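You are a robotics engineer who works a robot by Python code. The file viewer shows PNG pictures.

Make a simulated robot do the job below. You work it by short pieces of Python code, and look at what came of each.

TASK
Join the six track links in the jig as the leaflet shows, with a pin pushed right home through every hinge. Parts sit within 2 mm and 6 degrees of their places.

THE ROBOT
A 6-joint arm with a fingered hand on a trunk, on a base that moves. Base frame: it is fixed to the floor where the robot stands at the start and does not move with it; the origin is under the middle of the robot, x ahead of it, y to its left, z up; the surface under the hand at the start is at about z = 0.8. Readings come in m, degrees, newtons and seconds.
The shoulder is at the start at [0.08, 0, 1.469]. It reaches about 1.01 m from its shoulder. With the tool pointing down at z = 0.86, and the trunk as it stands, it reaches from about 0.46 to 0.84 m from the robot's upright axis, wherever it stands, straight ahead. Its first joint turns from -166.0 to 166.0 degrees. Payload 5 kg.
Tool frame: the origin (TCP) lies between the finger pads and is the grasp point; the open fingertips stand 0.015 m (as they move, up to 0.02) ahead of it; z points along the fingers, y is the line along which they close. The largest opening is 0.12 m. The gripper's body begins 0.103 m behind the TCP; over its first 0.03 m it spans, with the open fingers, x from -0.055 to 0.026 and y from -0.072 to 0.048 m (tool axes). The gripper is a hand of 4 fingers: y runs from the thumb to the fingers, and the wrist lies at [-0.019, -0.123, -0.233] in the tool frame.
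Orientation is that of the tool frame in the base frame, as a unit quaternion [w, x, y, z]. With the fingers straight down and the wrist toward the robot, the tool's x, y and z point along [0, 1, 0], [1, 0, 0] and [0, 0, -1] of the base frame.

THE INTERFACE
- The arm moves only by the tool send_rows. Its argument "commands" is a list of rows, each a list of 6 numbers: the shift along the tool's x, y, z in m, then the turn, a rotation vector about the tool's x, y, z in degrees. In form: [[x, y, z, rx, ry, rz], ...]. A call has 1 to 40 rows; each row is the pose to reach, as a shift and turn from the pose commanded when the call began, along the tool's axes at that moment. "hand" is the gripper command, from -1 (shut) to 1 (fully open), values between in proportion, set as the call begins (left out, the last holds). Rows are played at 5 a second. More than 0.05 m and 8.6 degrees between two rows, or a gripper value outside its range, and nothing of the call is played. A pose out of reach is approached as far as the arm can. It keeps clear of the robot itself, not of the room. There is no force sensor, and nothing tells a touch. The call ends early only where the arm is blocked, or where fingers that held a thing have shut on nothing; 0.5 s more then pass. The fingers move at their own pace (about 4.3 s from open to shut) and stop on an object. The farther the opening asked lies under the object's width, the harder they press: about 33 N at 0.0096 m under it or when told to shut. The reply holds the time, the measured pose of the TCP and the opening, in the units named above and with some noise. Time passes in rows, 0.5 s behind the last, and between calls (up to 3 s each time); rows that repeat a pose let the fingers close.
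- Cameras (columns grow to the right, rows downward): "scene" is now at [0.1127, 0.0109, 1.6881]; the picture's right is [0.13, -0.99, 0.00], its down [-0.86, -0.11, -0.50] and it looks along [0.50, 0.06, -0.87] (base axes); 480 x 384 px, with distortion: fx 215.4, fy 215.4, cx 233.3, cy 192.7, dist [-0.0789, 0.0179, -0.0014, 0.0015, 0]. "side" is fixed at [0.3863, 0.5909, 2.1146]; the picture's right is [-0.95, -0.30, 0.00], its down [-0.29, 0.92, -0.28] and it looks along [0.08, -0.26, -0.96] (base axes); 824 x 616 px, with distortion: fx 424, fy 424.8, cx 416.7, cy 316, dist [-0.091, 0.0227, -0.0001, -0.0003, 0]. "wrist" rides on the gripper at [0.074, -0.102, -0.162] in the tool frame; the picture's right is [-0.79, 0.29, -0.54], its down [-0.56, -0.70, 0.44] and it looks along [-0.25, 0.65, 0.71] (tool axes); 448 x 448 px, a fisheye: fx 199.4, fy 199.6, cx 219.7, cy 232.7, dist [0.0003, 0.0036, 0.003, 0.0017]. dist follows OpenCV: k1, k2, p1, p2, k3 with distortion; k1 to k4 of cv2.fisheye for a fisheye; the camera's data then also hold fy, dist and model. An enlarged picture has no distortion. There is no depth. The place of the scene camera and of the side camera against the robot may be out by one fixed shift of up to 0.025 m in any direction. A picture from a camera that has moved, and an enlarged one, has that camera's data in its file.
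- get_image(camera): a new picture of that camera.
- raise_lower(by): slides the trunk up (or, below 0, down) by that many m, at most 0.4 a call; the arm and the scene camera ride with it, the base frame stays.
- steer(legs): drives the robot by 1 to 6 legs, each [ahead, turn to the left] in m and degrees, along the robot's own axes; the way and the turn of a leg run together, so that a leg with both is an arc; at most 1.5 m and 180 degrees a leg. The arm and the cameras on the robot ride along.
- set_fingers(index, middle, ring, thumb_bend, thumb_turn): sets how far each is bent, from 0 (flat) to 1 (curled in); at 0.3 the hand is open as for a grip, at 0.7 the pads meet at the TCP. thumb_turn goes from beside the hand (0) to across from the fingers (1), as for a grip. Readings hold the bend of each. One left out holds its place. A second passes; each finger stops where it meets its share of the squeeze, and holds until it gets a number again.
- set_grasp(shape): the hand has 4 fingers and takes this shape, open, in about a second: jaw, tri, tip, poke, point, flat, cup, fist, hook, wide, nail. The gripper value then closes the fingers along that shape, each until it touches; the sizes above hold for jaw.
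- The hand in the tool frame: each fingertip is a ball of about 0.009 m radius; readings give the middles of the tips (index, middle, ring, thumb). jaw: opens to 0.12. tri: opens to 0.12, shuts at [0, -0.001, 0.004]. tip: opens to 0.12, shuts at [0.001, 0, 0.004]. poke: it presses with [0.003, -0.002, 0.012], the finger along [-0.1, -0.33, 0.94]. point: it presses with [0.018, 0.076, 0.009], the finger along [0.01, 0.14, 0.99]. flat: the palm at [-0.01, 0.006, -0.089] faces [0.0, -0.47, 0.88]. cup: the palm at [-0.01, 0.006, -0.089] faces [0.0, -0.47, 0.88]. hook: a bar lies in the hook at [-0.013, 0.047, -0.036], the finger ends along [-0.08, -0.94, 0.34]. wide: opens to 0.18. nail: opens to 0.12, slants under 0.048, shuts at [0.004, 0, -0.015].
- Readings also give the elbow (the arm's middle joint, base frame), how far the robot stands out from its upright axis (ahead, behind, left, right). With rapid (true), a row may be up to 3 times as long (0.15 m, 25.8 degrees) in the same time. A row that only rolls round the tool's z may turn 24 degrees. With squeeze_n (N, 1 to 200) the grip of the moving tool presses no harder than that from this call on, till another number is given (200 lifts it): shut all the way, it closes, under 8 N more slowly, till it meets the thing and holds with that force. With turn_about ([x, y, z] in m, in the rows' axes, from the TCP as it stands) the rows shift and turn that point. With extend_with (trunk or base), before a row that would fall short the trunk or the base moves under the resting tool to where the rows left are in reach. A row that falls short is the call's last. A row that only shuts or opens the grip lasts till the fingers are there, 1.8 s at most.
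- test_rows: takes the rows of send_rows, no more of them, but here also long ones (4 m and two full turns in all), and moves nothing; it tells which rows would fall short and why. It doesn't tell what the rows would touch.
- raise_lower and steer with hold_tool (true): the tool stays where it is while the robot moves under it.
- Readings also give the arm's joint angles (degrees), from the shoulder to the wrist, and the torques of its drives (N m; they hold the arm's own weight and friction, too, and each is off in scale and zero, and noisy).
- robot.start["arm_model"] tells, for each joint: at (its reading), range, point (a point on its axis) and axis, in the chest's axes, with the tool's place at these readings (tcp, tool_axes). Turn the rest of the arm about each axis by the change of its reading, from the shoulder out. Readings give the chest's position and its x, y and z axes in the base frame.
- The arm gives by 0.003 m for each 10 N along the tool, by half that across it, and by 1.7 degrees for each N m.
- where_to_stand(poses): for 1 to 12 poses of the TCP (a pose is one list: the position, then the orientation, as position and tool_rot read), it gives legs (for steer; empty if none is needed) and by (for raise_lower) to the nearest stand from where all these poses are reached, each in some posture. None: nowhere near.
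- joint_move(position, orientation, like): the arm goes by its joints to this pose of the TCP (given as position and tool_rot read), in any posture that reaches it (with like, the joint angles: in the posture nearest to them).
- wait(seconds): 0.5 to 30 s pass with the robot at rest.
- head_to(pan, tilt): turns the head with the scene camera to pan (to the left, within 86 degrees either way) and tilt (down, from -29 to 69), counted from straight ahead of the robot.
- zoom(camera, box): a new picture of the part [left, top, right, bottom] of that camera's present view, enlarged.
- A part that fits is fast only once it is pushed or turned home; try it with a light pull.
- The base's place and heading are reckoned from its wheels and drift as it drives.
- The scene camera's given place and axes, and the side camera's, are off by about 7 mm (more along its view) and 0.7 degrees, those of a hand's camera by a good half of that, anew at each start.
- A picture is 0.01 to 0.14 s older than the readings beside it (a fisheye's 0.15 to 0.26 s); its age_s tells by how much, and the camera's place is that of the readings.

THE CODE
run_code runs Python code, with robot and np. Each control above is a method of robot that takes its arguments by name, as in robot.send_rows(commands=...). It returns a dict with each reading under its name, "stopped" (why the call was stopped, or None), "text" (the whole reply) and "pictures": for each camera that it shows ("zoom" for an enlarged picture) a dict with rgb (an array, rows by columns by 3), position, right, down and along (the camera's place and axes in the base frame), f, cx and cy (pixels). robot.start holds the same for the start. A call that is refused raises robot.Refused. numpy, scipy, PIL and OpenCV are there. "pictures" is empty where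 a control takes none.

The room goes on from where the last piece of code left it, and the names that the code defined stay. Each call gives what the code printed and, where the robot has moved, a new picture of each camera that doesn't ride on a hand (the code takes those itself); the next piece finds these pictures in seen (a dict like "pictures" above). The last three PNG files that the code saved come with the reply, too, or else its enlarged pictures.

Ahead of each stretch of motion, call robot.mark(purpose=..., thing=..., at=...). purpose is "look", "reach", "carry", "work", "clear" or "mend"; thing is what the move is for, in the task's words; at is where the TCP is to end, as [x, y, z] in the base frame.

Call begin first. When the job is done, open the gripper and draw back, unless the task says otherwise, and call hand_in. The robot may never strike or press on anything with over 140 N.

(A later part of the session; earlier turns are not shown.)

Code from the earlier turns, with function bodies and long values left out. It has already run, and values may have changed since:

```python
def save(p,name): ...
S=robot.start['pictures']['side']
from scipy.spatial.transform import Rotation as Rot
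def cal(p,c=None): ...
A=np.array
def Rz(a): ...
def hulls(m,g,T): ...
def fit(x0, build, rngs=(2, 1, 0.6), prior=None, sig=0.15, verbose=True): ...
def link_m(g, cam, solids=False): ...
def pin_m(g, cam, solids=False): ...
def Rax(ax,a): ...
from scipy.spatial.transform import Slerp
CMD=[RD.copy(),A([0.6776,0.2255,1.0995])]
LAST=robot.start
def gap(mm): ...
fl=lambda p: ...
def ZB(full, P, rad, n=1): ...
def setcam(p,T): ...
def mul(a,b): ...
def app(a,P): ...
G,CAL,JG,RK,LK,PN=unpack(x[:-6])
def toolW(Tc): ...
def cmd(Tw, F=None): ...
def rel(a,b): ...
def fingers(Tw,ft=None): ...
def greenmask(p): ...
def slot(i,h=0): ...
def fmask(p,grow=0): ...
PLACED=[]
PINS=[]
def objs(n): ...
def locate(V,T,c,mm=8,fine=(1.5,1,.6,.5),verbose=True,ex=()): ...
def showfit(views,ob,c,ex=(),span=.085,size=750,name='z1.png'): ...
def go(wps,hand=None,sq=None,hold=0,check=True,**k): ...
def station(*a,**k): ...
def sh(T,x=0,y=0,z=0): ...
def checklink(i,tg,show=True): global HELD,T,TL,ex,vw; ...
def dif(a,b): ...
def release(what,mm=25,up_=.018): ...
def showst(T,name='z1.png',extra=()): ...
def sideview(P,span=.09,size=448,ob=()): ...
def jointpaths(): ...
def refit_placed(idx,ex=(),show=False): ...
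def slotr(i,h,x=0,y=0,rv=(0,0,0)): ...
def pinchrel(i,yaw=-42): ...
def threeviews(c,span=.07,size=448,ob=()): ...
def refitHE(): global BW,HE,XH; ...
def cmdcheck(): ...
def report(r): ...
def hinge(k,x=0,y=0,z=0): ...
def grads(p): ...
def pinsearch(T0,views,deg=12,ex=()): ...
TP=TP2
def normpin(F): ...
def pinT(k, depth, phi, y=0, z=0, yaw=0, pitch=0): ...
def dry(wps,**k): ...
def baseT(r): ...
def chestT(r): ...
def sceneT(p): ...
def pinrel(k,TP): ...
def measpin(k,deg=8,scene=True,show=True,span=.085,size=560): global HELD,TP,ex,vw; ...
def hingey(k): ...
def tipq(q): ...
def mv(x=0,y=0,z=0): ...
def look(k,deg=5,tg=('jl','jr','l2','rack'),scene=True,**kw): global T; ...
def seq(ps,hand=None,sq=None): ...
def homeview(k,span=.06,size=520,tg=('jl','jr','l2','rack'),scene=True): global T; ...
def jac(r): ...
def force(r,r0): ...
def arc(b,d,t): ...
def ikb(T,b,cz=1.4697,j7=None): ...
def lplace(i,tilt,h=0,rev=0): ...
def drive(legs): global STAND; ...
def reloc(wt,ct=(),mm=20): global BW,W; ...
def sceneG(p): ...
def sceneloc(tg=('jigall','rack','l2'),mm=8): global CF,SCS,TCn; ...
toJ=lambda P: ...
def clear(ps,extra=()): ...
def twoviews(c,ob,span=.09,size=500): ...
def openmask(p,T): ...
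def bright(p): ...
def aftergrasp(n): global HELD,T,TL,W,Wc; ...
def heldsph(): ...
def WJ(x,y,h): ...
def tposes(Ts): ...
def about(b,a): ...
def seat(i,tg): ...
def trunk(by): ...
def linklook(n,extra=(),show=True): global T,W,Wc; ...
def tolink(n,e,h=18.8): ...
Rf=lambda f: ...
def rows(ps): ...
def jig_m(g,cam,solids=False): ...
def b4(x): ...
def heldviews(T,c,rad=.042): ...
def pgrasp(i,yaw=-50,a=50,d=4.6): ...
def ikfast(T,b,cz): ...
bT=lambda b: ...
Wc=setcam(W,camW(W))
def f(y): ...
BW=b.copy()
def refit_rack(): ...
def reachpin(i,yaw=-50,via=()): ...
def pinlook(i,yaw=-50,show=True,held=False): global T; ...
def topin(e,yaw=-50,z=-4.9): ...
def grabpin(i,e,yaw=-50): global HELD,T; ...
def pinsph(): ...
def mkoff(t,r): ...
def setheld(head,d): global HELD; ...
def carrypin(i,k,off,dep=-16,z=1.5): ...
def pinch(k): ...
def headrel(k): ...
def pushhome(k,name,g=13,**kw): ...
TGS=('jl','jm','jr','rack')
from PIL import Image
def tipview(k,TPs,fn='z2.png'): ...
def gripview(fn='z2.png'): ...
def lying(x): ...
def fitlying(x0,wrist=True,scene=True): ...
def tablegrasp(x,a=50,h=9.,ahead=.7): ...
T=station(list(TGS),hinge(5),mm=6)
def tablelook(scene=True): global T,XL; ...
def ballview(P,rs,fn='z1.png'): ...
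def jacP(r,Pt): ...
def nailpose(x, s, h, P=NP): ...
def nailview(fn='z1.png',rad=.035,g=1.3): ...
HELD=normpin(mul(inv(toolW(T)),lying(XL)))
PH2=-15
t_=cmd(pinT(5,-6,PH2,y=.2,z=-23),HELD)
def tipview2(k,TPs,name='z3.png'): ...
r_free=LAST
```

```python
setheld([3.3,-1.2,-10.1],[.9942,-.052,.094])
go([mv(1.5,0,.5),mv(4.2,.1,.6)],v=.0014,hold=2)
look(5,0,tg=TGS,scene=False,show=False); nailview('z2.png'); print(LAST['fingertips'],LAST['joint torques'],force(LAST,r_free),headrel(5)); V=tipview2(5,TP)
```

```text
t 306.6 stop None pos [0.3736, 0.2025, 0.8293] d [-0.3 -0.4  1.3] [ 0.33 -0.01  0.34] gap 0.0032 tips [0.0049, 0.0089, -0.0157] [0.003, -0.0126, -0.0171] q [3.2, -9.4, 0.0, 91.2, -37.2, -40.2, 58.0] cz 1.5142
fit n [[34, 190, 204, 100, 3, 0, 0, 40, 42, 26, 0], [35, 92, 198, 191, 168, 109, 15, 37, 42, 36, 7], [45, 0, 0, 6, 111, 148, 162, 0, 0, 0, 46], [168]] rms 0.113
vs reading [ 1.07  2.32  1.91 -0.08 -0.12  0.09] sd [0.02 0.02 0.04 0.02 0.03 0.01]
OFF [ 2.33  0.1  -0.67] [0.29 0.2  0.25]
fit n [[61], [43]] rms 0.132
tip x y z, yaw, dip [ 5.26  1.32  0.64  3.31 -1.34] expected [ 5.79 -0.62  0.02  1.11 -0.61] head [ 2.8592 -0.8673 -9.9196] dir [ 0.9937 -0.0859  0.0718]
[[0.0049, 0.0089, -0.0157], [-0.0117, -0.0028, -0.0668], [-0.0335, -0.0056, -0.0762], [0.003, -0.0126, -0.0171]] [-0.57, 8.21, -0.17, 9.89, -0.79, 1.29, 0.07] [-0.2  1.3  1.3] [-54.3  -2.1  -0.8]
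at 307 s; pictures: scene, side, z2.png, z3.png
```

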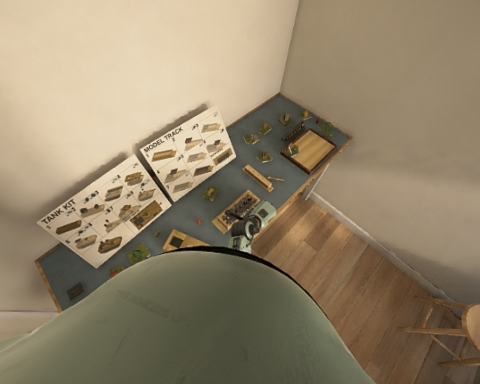

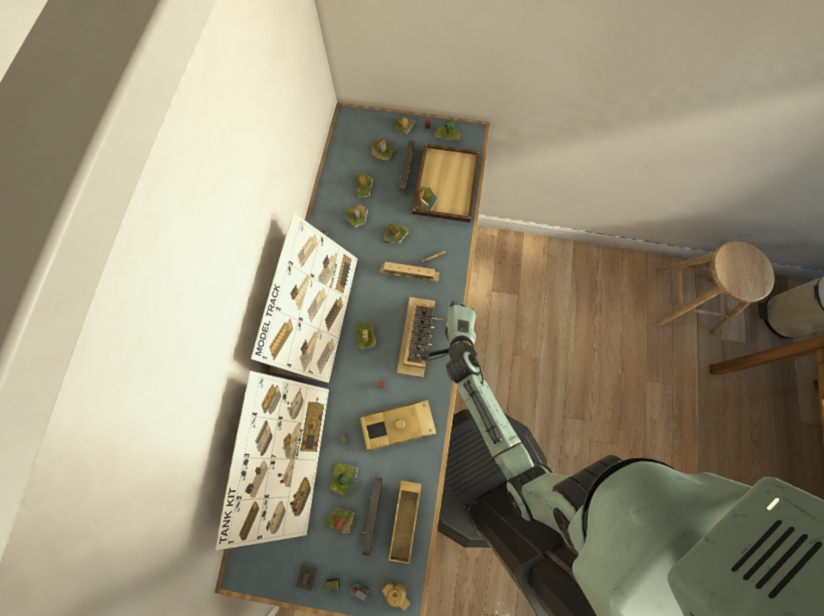

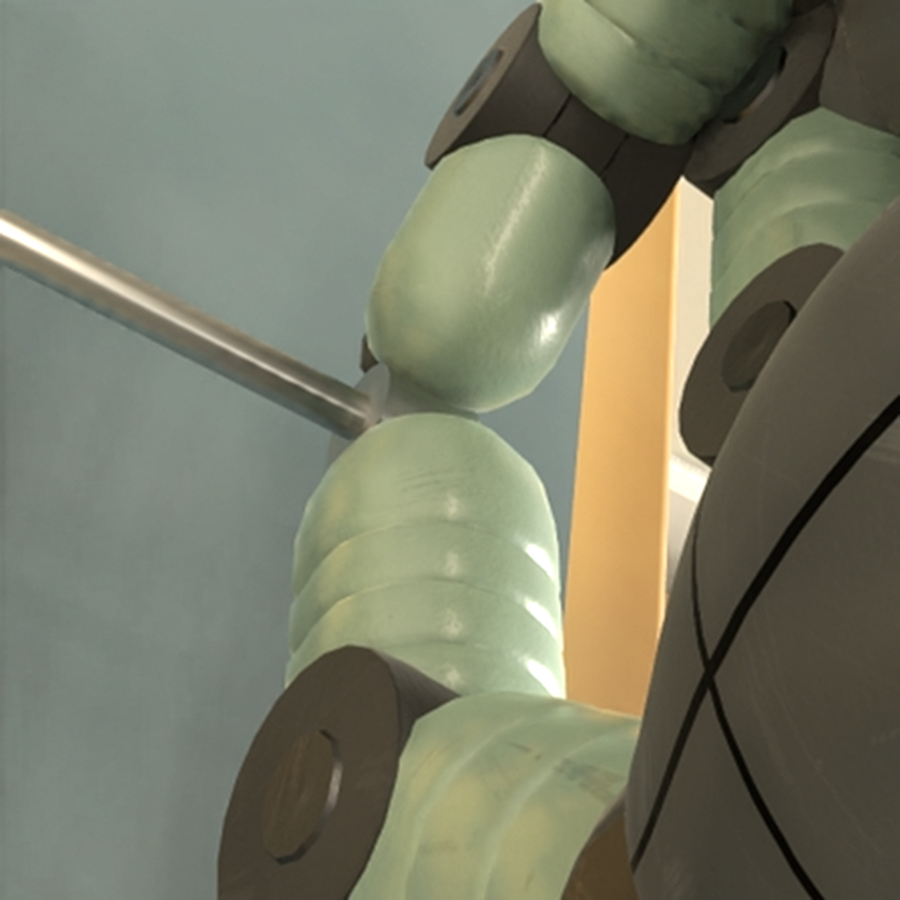

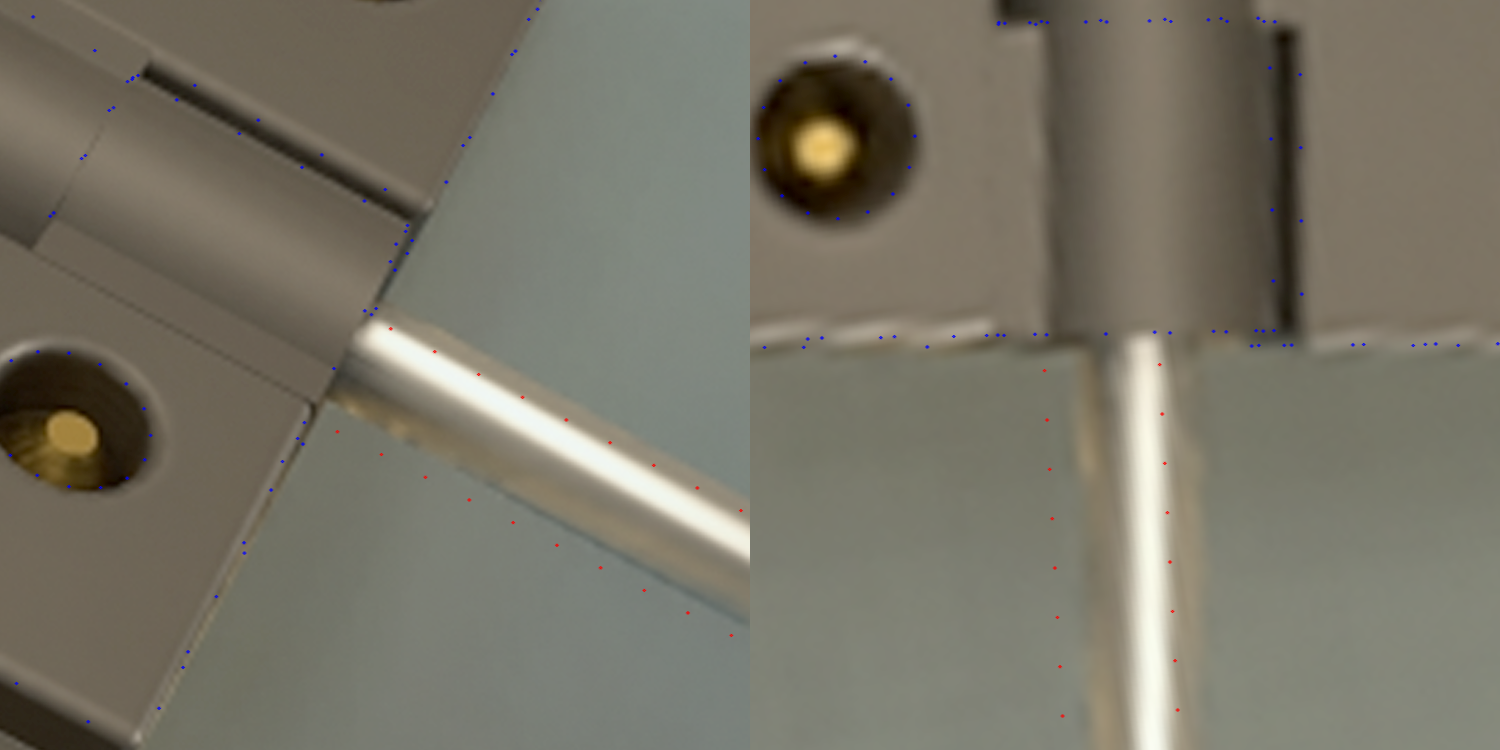

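```python
setheld([3.3,-1.2,-10.1],[.9942,-.052,.094])
go([mv(8,.7,.2),mv(29.5,1.2,.3)],v=[.003,.004],hold=2)
setheld([3.3,-1.2,-10.1],[.9942,-.04,.10])
look(5,0,tg=TGS,scene=False); nailview('z2.png'); print(LAST['fingertips'],LAST['joint torques'],force(LAST,r_free),headrel(5))
```

```text
t 309.3 stop None pos [0.4023, 0.2095, 0.8288] d [-0.4  0.3  0.5] [ 0.33 -0.01  0.34] gap 0.0036 tips [0.0049, 0.0089, -0.0157] [0.003, -0.0126, -0.0171] q [-1.4, -7.0, 0.0, 89.0, -40.4, -43.1, 63.2] cz 1.5142
fit n [[51, 182, 187, 123, 21, 0, 0, 25, 2, 0, 0], [26, 63, 173, 175, 148, 52, 0, 37, 30, 30, 14], [47, 0, 0, 6, 113, 151, 145, 0, 0, 0, 17], [163]] rms 0.121
vs reading [ 1.1   2.12  2.36 -0.08  0.02  0.04] sd [0.02 0.03 0.04 0.02 0.03 0.01]
OFF [ 2.72  0.37 -1.1 ] [0.27 0.17 0.22]
fit n [[38], [18]] rms 0.088
tip x y z, yaw, dip [35.87  0.08  0.53  0.37 -1.34] expected [35.52 -0.05 -0.24  0.32 -0.48] head [ 3.6391 -1.3226 -9.9622] dir [ 0.9957 -0.037   0.0853]
[[0.0049, 0.0089, -0.0157], [-0.0117, -0.0028, -0.0668], [-0.0335, -0.0056, -0.0762], [0.003, -0.0126, -0.0171]] [-0.61, 8.6, 0.08, 9.7, -0.75, 1.29, 0.03] [-0.1  1.   0.8] [-23.8  -0.3  -0.9]
at 309 s; pictures: scene, side, z1.png, z2.png
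```

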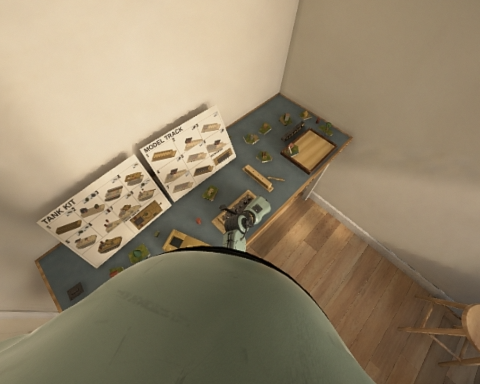

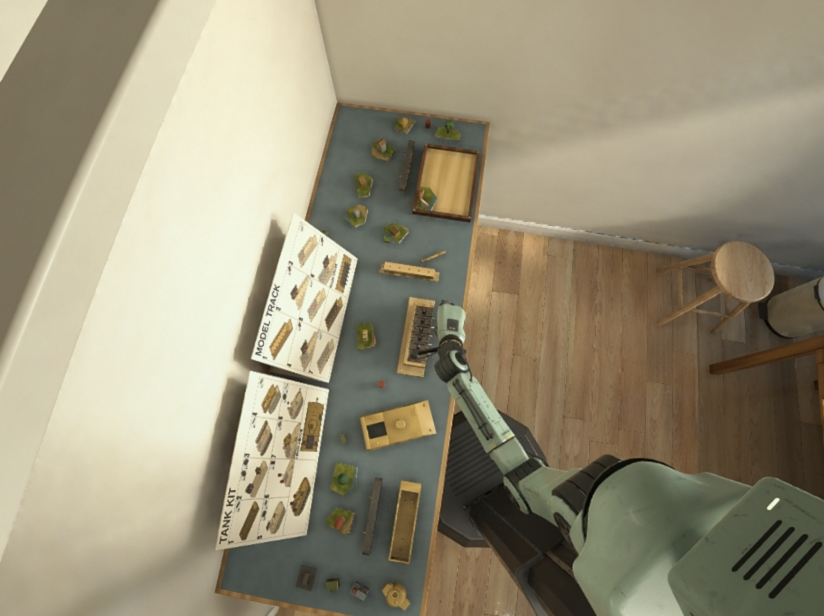

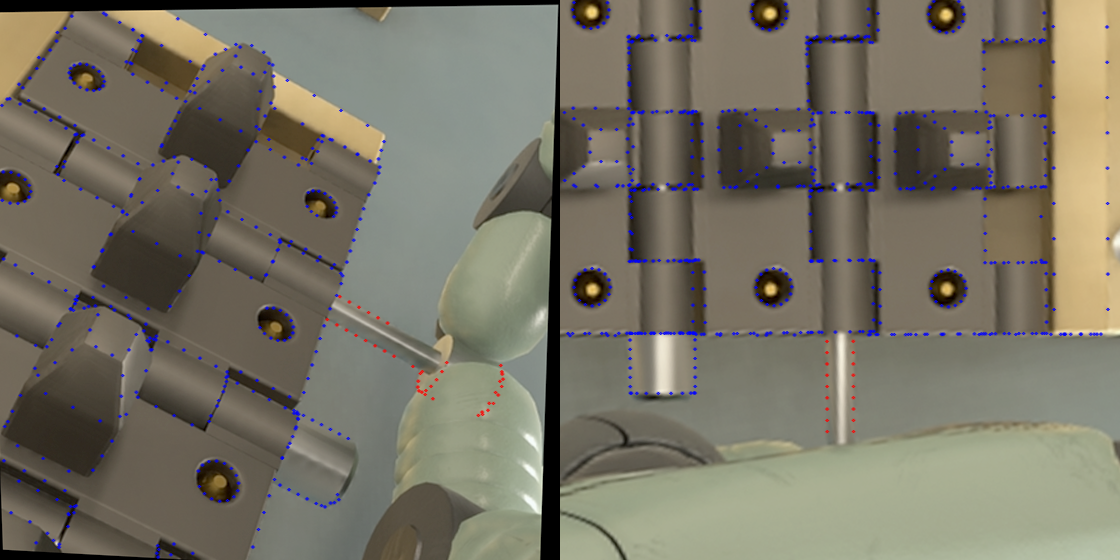

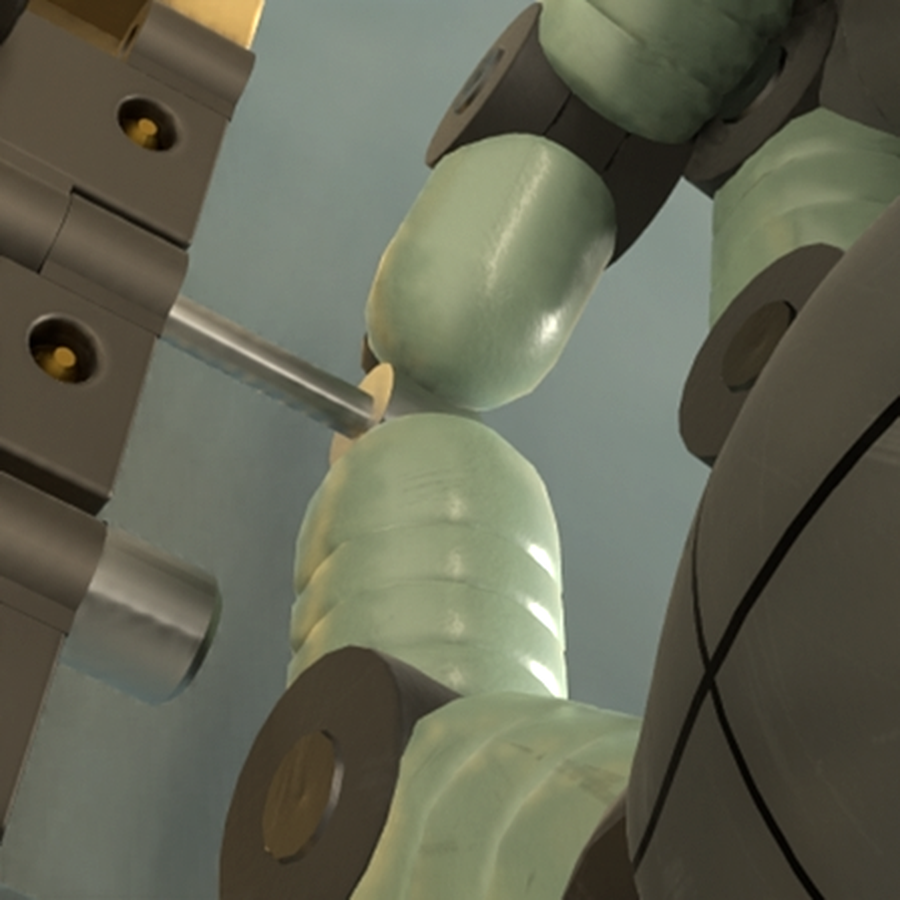

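```python
NB=A([.004,-.0005,-.016])
def nb(): return (Rz(-JG[3])@(app(toolW(T),NB)-hinge(5))*1000).round(1)
p_=nb(); d=A([-42.5,-.3,-.3])-p_; print(p_,d)
robot.mark(purpose='work',thing='push the fifth pin right home',at=fl(mv(d[0]+26,d[1],d[2])[1]))
seq([mv(0),mv(-5,d[1]*.3,0),mv(-12,d[1]*.7,d[2]*.4),mv(d[0]+2,d[1],d[2]*.85),mv(*d)],hand=gap(16))
r_free=LAST
seq([mv(x) for x in (0,2,4.5,7.5,11,14.5,18,21,23.5,25,25.8,25.8,25.8)],hand=-1,sq=10)
T=station(list(TGS),hinge(5),mm=3); print(nb(),LAST['joint torques'],force(LAST,r_free))
nailview('z2.png'); V=tipview2(5,pinT(5,G['S']+.3,0,y=-.3))
```

```text
[-24.2   0.4   5.2] [-18.3  -0.7  -5.5]
t 311.4 stop None pos [0.3854, 0.2051, 0.8235] d [ 0.6 -0.2  0.7] [ 0.33 -0.01  0.34] gap 0.0164 tips [0.0041, 0.0168, -0.0141] [0.0037, -0.0181, -0.0168] q [1.2, -8.3, 0.0, 89.2, -39.3, -40.6, 61.2] cz 1.5142
t 314.8 stop None pos [0.4091, 0.2118, 0.8225] d [-1.1  2.  -0.3] [ 0.33 -0.01  0.34] gap 0.0 tips [0.0063, 0.0066, -0.0139] [0.0015, -0.0097, -0.0162] q [-2.3, -6.2, 0.0, 87.2, -41.7, -42.9, 65.1] cz 1.5142
fit n [[52, 194, 192, 128, 31, 0, 0, 18, 2, 0, 0], [28, 77, 195, 179, 151, 56, 0, 36, 28, 35, 7], [46, 0, 0, 8, 126, 157, 157, 0, 0, 0, 7], [163]] rms 0.123
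vs reading [ 2.56  1.26  1.44 -0.03  0.05 -0.02] sd [0.02 0.03 0.04 0.02 0.03 0.01]
OFF [ 1.51  0.89 -1.56] [0.28 0.21 0.26]
[-17.8   0.4  -0.7] [-0.9, 9.76, -0.03, 10.06, -0.84, 1.35, 0.05] [ 0.9 -0.   0.1]
at 315 s; pictures: scene, side, z2.png, z3.png
```

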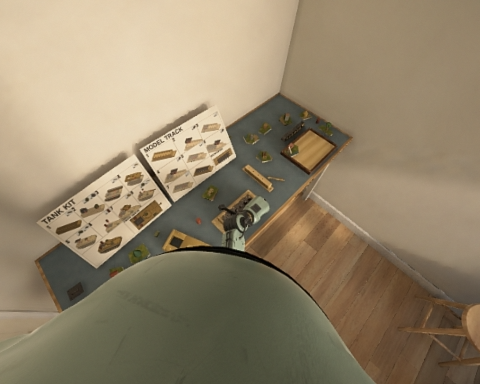

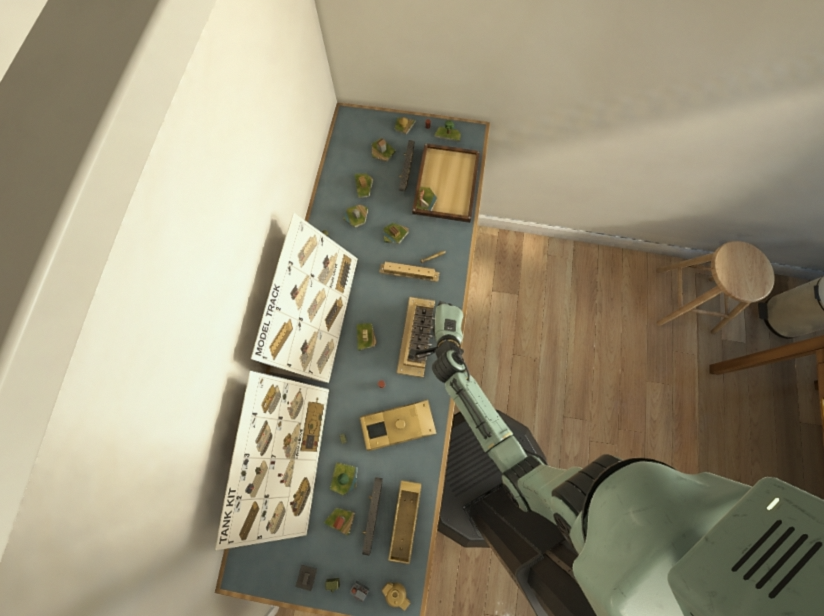

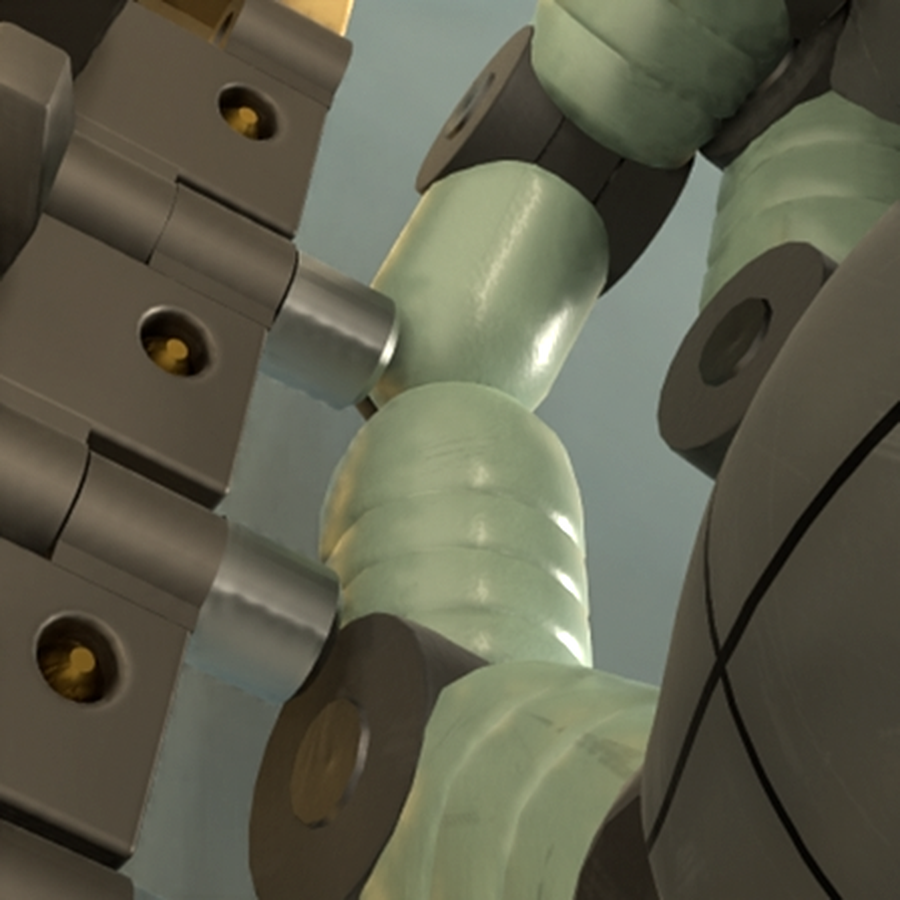

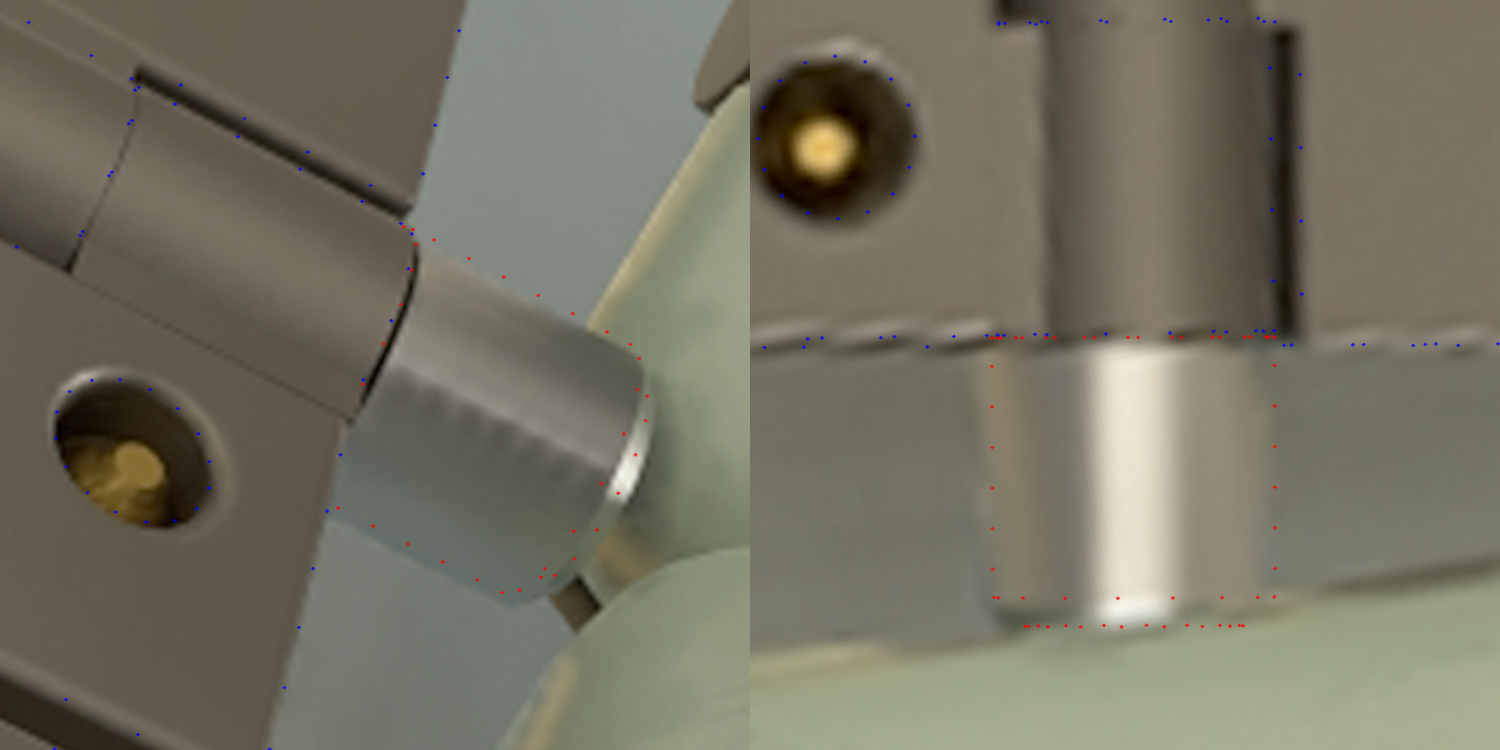

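```python
r_free=LAST
seq([mv(1.2,-.2,.3),mv(2.4,-.2,.3),mv(2.4,-.2,.3),mv(2.4,-.2,.3)])
T=station(list(TGS),hinge(5),mm=3); print(nb(),LAST['joint torques'],force(LAST,r_free))
nailview('z2.png'); V=tipview2(5,pinT(5,G['S']+.3,0,y=-.3))
```

```text
t 316.1 stop None pos [0.4108, 0.2099, 0.8226] d [-1.8 -0.1 -0.5] [0.33 0.09 0.21] gap 0.0 tips [0.0062, 0.0053, -0.0145] [0.0038, -0.0085, -0.0174] q [-2.5, -6.1, 0.0, 87.0, -41.8, -43.1, 65.3] cz 1.5142
fit n [[53, 182, 188, 132, 44, 1, 0, 18, 2, 0, 0], [28, 78, 189, 174, 147, 61, 1, 34, 33, 31, 2], [46, 0, 0, 8, 113, 162, 163, 0, 0, 0, 2], [161]] rms 0.125
vs reading [ 1.62  2.07  0.58 -0.03 -0.04  0.07] sd [0.02 0.03 0.04 0.02 0.03 0.01]
OFF [ 0.66  0.55 -1.58] [0.32 0.16 0.24]
[-16.3   0.   -0.4] [-2.04, 10.41, 0.1, 9.96, -0.52, 1.77, 0.12] [ 2.3  0.1 -0.9]
at 316 s; pictures: scene, side, z2.png, z3.png
```

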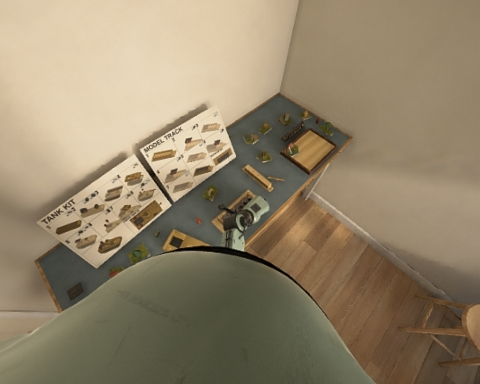

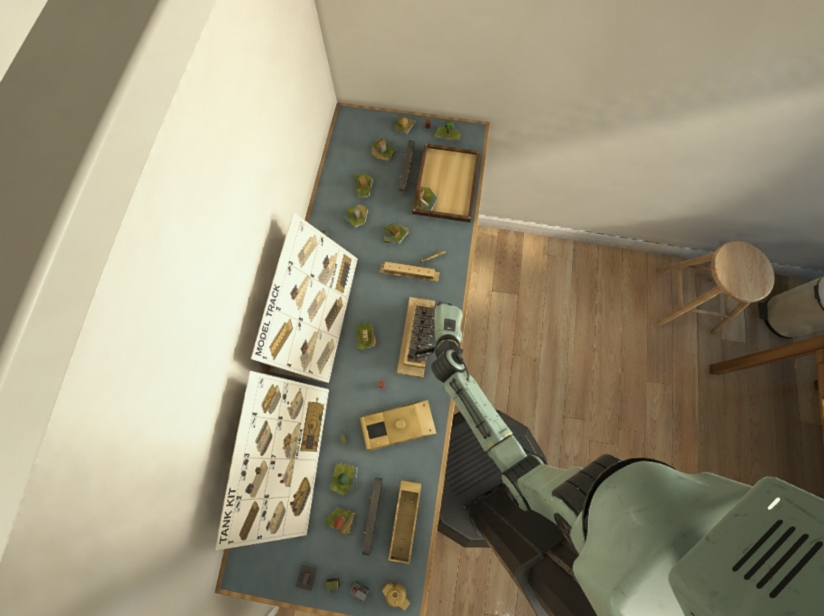

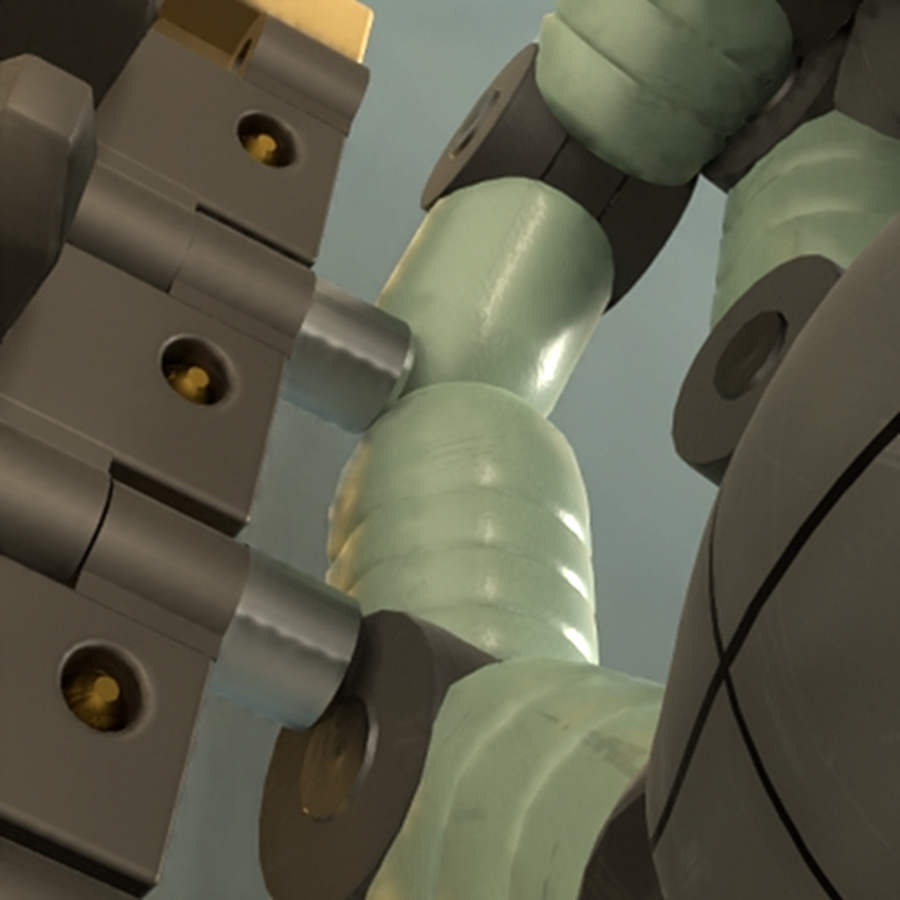

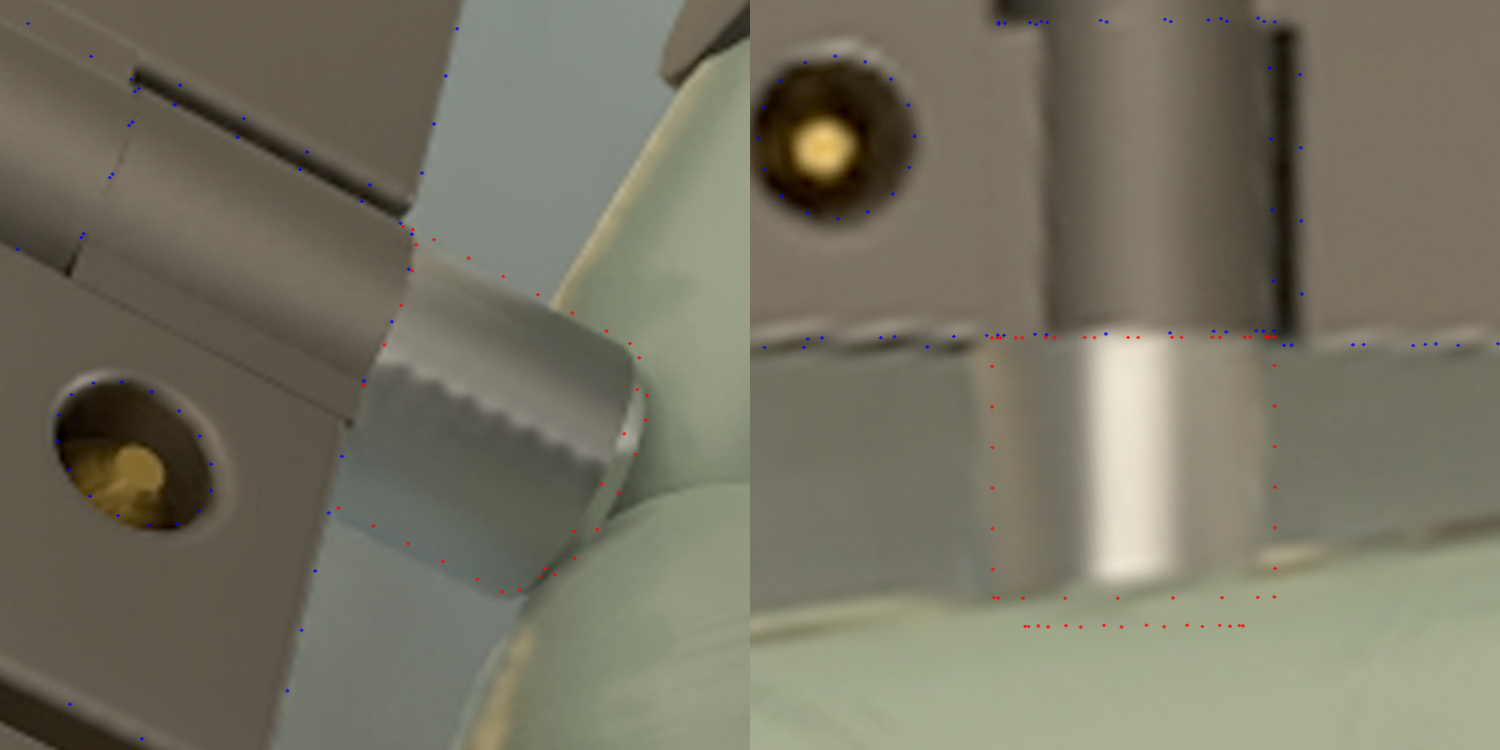

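```python
PINS.append(pinT(5,G['S']+.3,0,y=-.2))
Rup=Rz(JG[3]+BW[5])@Rax('x',25)@Rz(-JG[3]-BW[5])@CMD[0]; end=(Rup,mv(-55,-50,130)[1])
robot.mark(purpose='clear',thing='the joined track',at=fl(end[1]))
go([mv(-14)],v=.007,ease=False)
sl=Slerp([0,1],Rot.from_matrix([CMD[0],Rup]))
wp=[(sl(.2).as_matrix(),mv(-18,-5,30)[1]),end]; kw=dict(v=.012,w=4,blend=.45)
dry(wp,**kw); go(wp,hand=1,**kw)
refit_placed([0,1,2,3,4,5])
save(sideview(slot(3.5,5)[1],.2,1100,[]),'z1.png')
sceneloc(); cz=ZB(CF,slot(3.5,5)[1],.09,3)
Image.fromarray(np.clip(cz['rgb']*1.25,0,255).astype(np.uint8)).resize((1200,960),Image.LANCZOS).save('z2.png')
print(LAST['finger_gap'])
```

```text
t 317.2 stop None pos [0.3986, 0.2074, 0.822] d [-0.3 -0.2 -1.1] [0.33 0.11 0.32] gap 0.0 tips [0.0058, 0.0049, -0.0148] [0.0038, -0.0085, -0.0174] q [-0.7, -7.0, 0.0, 87.8, -40.7, -41.8, 63.5] cz 1.5142
n 15 min [  0.  -8.  89. -39. -84.  25.] max [ 16.   8. 103.  -6. -42.  62.] end [ 16.   8. 103.  -6. -84.  25.] err 0.0
t 320.6 stop None pos [0.3666, 0.1514, 0.9533] d [-0.6  0.2  0.2] [0.22 0.04 0.05] gap 0.1184 tips [-0.0003, 0.067, 0.0047] [0.0002, -0.0701, 0.0015] q [16.0, 7.8, 0.0, 103.0, -6.2, -84.3, 25.7] cz 1.5142
fit n [[210, 247, 235, 240, 236, 231, 222]] rms 0.139
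placed [ 0.42  0.05 -0.52  0.5   0.22 -0.07  0.41  0.19  0.19  0.4   0.28 -0.01
  0.41  0.28 -0.    0.08  0.27  0.16 -0.2  -0.07]
fit n [[198, 214, 187, 186, 181, 182, 195, 46, 49, 48, 47, 49], [158]] rms 0.142
0.1184
at 321 s; pictures: scene, side, z1.png, z2.png
```

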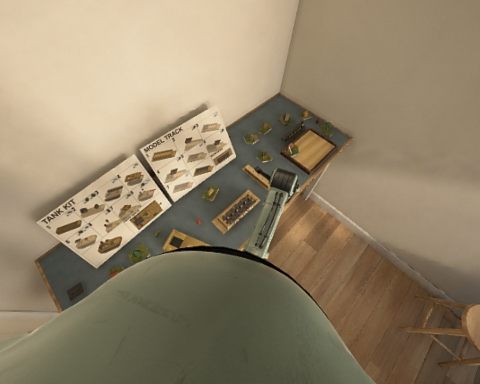

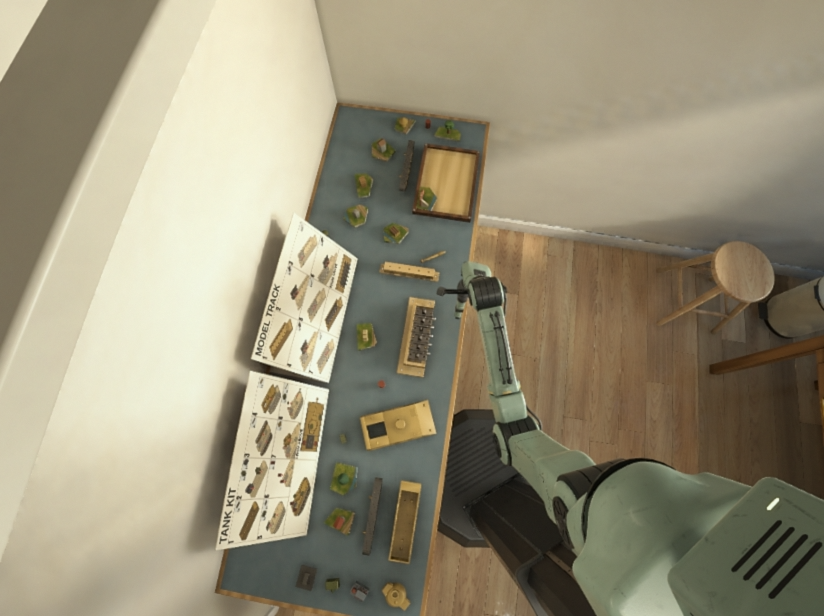

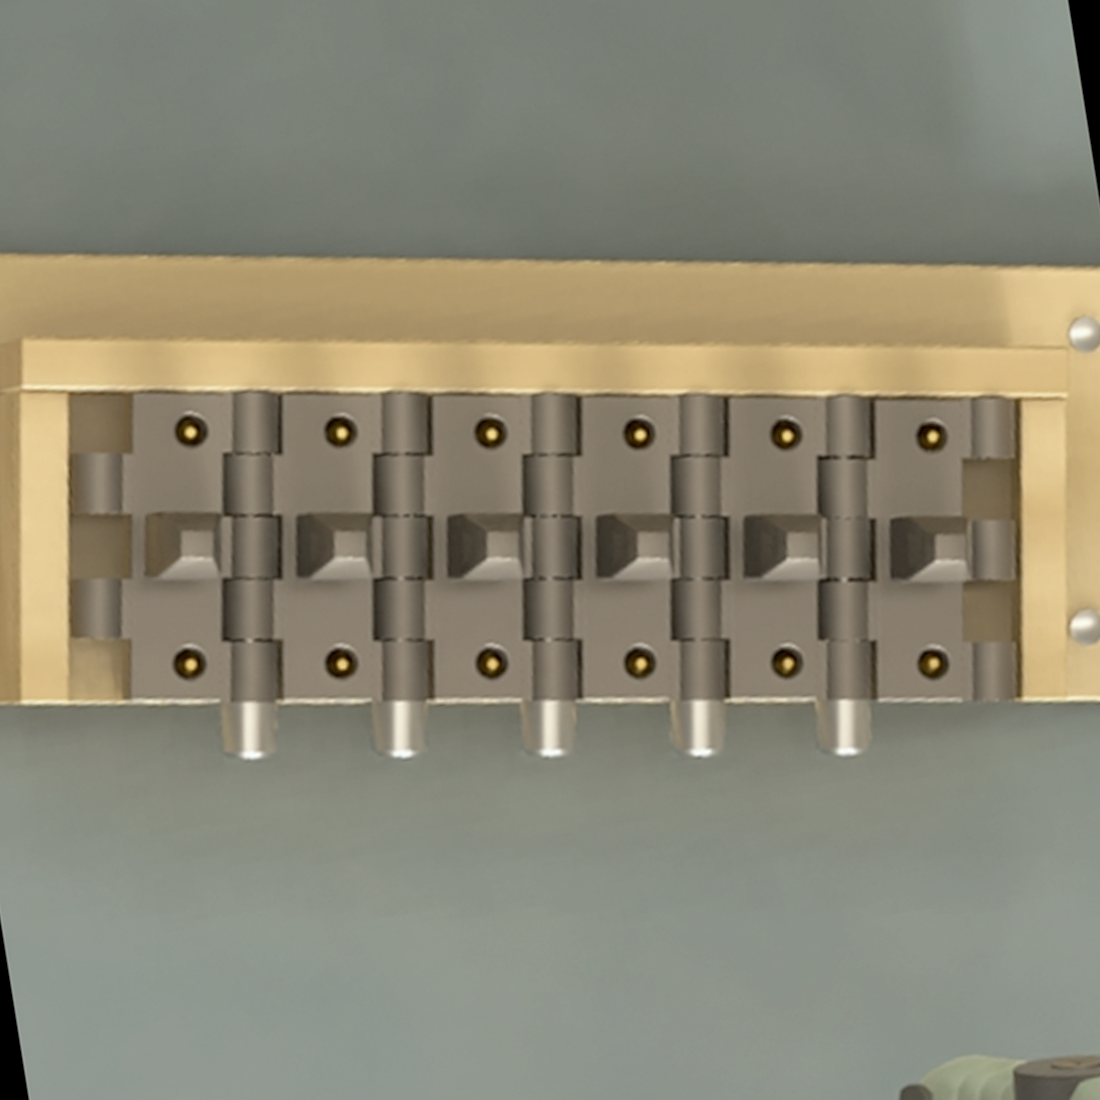

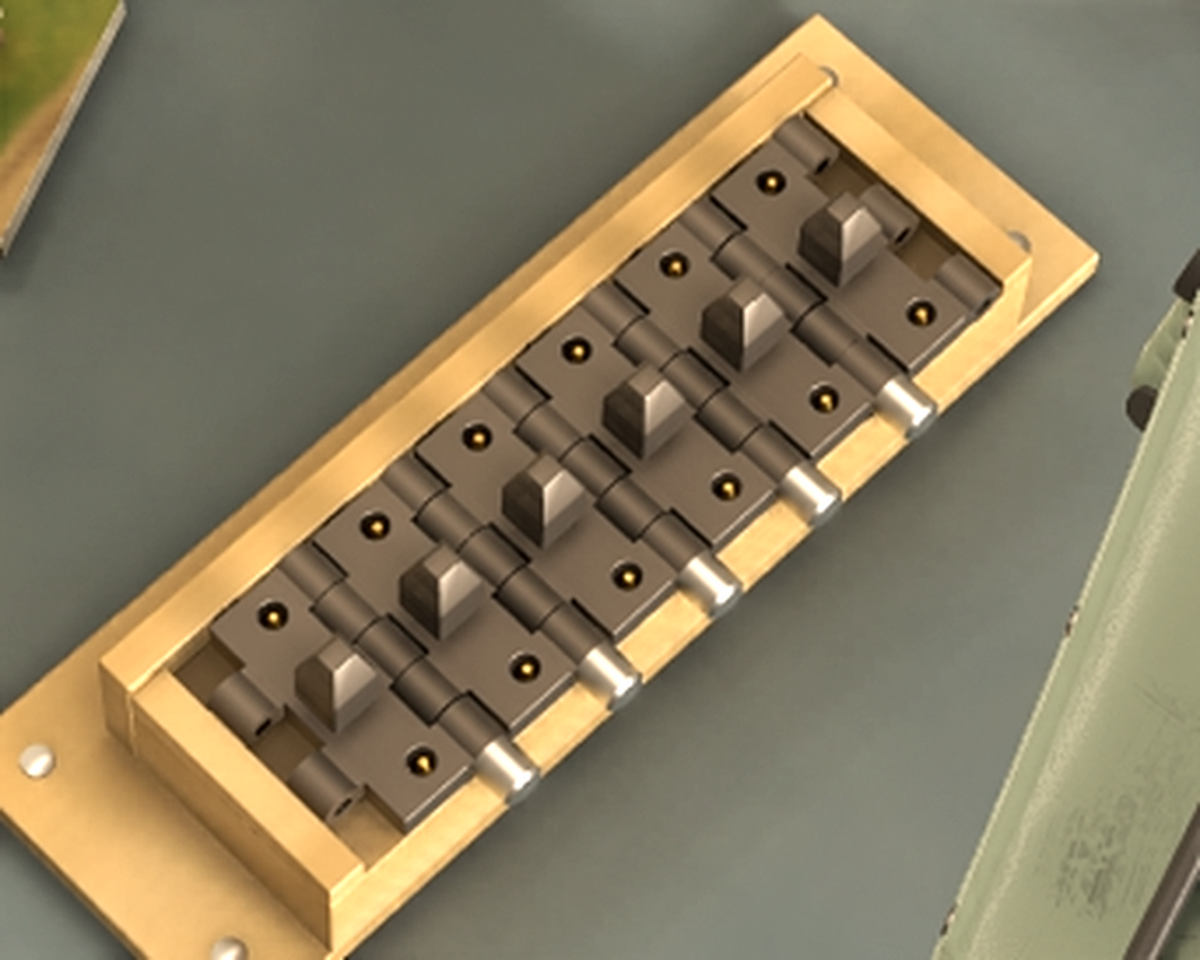

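```python
sz=ZB(cal(S),hinge(3,-5),.075,3); q=cal(sz); cz=ZB(CF,hinge(3,-5),.07,3); qc=setcam(cz,TCn); oth=[h for t in PLACED for h in hulls(link_m,G,t)]
for k in range(1,6):
    x=fit(np.zeros(2),lambda x:[(p_,q_,[(pin_m,G,pinT(k,G['S']+.3+x[0],0,y=x[1]))],oth) for p_,q_ in ((sz,q),(cz,qc))],rngs=(1,.7,.5),prior=lambda x:x/2); print('pin',k,'offset from home (x,y mm)',x.round(2))
a=robot.start['pictures']['side']['rgb']; b=robot.get_image(camera='side')['pictures']['side']['rgb']
Image.fromarray(np.concatenate([a[90:616,205:500],b[90:616,205:500]],1).astype(np.uint8)).resize((1180,1052),Image.LANCZOS).save('z1.png')
z=robot.zoom(camera='scene',box=[130,102,240,200])['pictures']['zoom']['rgb']
Image.fromarray(z.astype(np.uint8)).resize((z.shape[1]*2,z.shape[0]*2),Image.LANCZOS).save('z2.png')
z=robot.zoom(camera='side',box=[315,245,375,295])['pictures']['zoom']['rgb']
Image.fromarray(np.ascontiguousarray(np.rot90(z,-1)).astype(np.uint8)).save('z3.png')
```

```text
fit n [[58], [49]] rms 0.106
pin 1 offset from home (x,y mm) [-0.12  0.3 ]
fit n [[52], [49]] rms 0.104
pin 2 offset from home (x,y mm) [0.02 0.34]
fit n [[56], [50]] rms 0.108
pin 3 offset from home (x,y mm) [0.02 0.3 ]
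fit n [[52], [50]] rms 0.101
pin 4 offset from home (x,y mm) [-0.02 -0.04]
fit n [[53], [48]] rms 0.105
pin 5 offset from home (x,y mm) [-0.01  0.16]
at 321 s; pictures: z1.png, z2.png, z3.png
```

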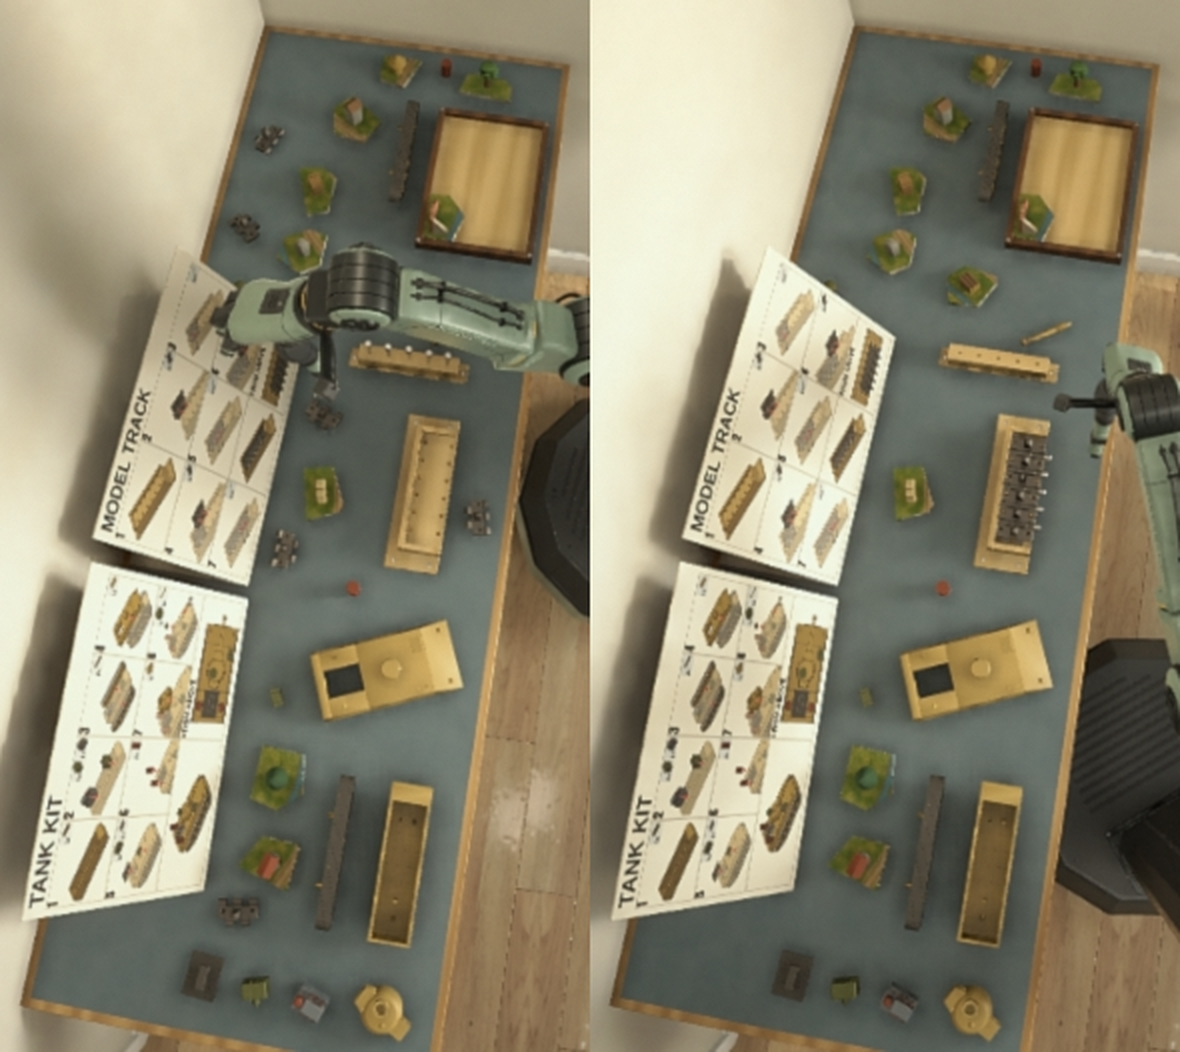

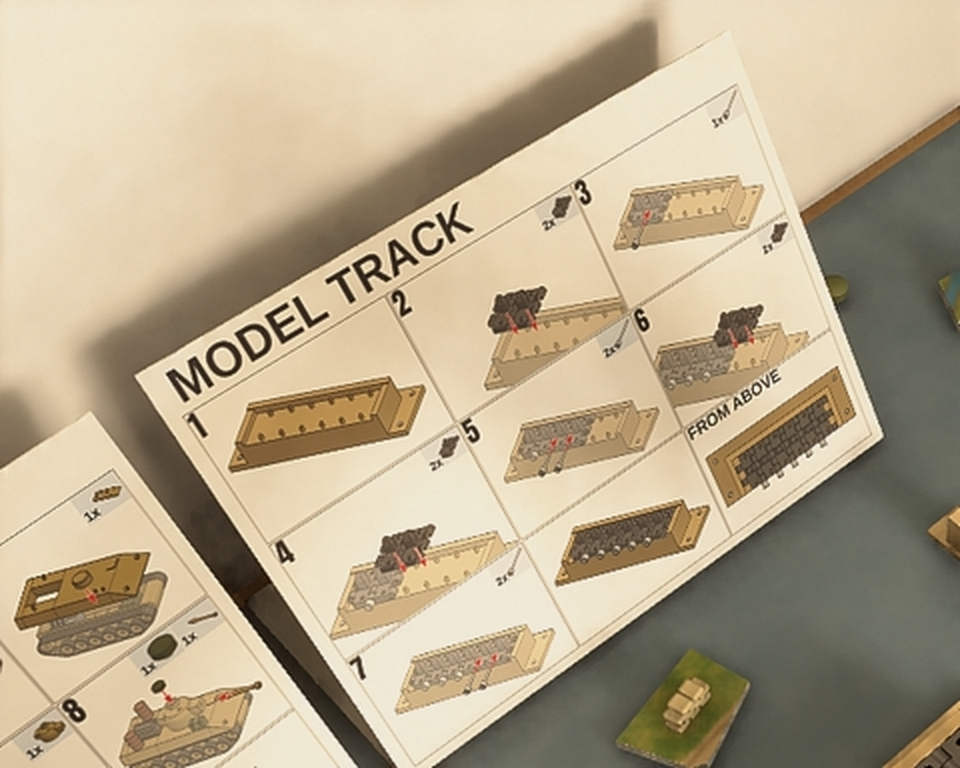

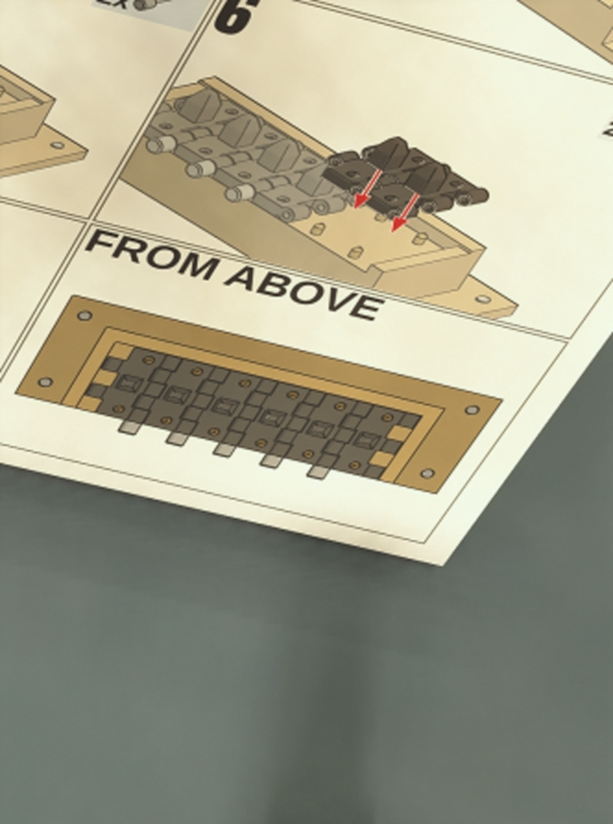

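Request:
hand_in()

```text
Handed in.
```

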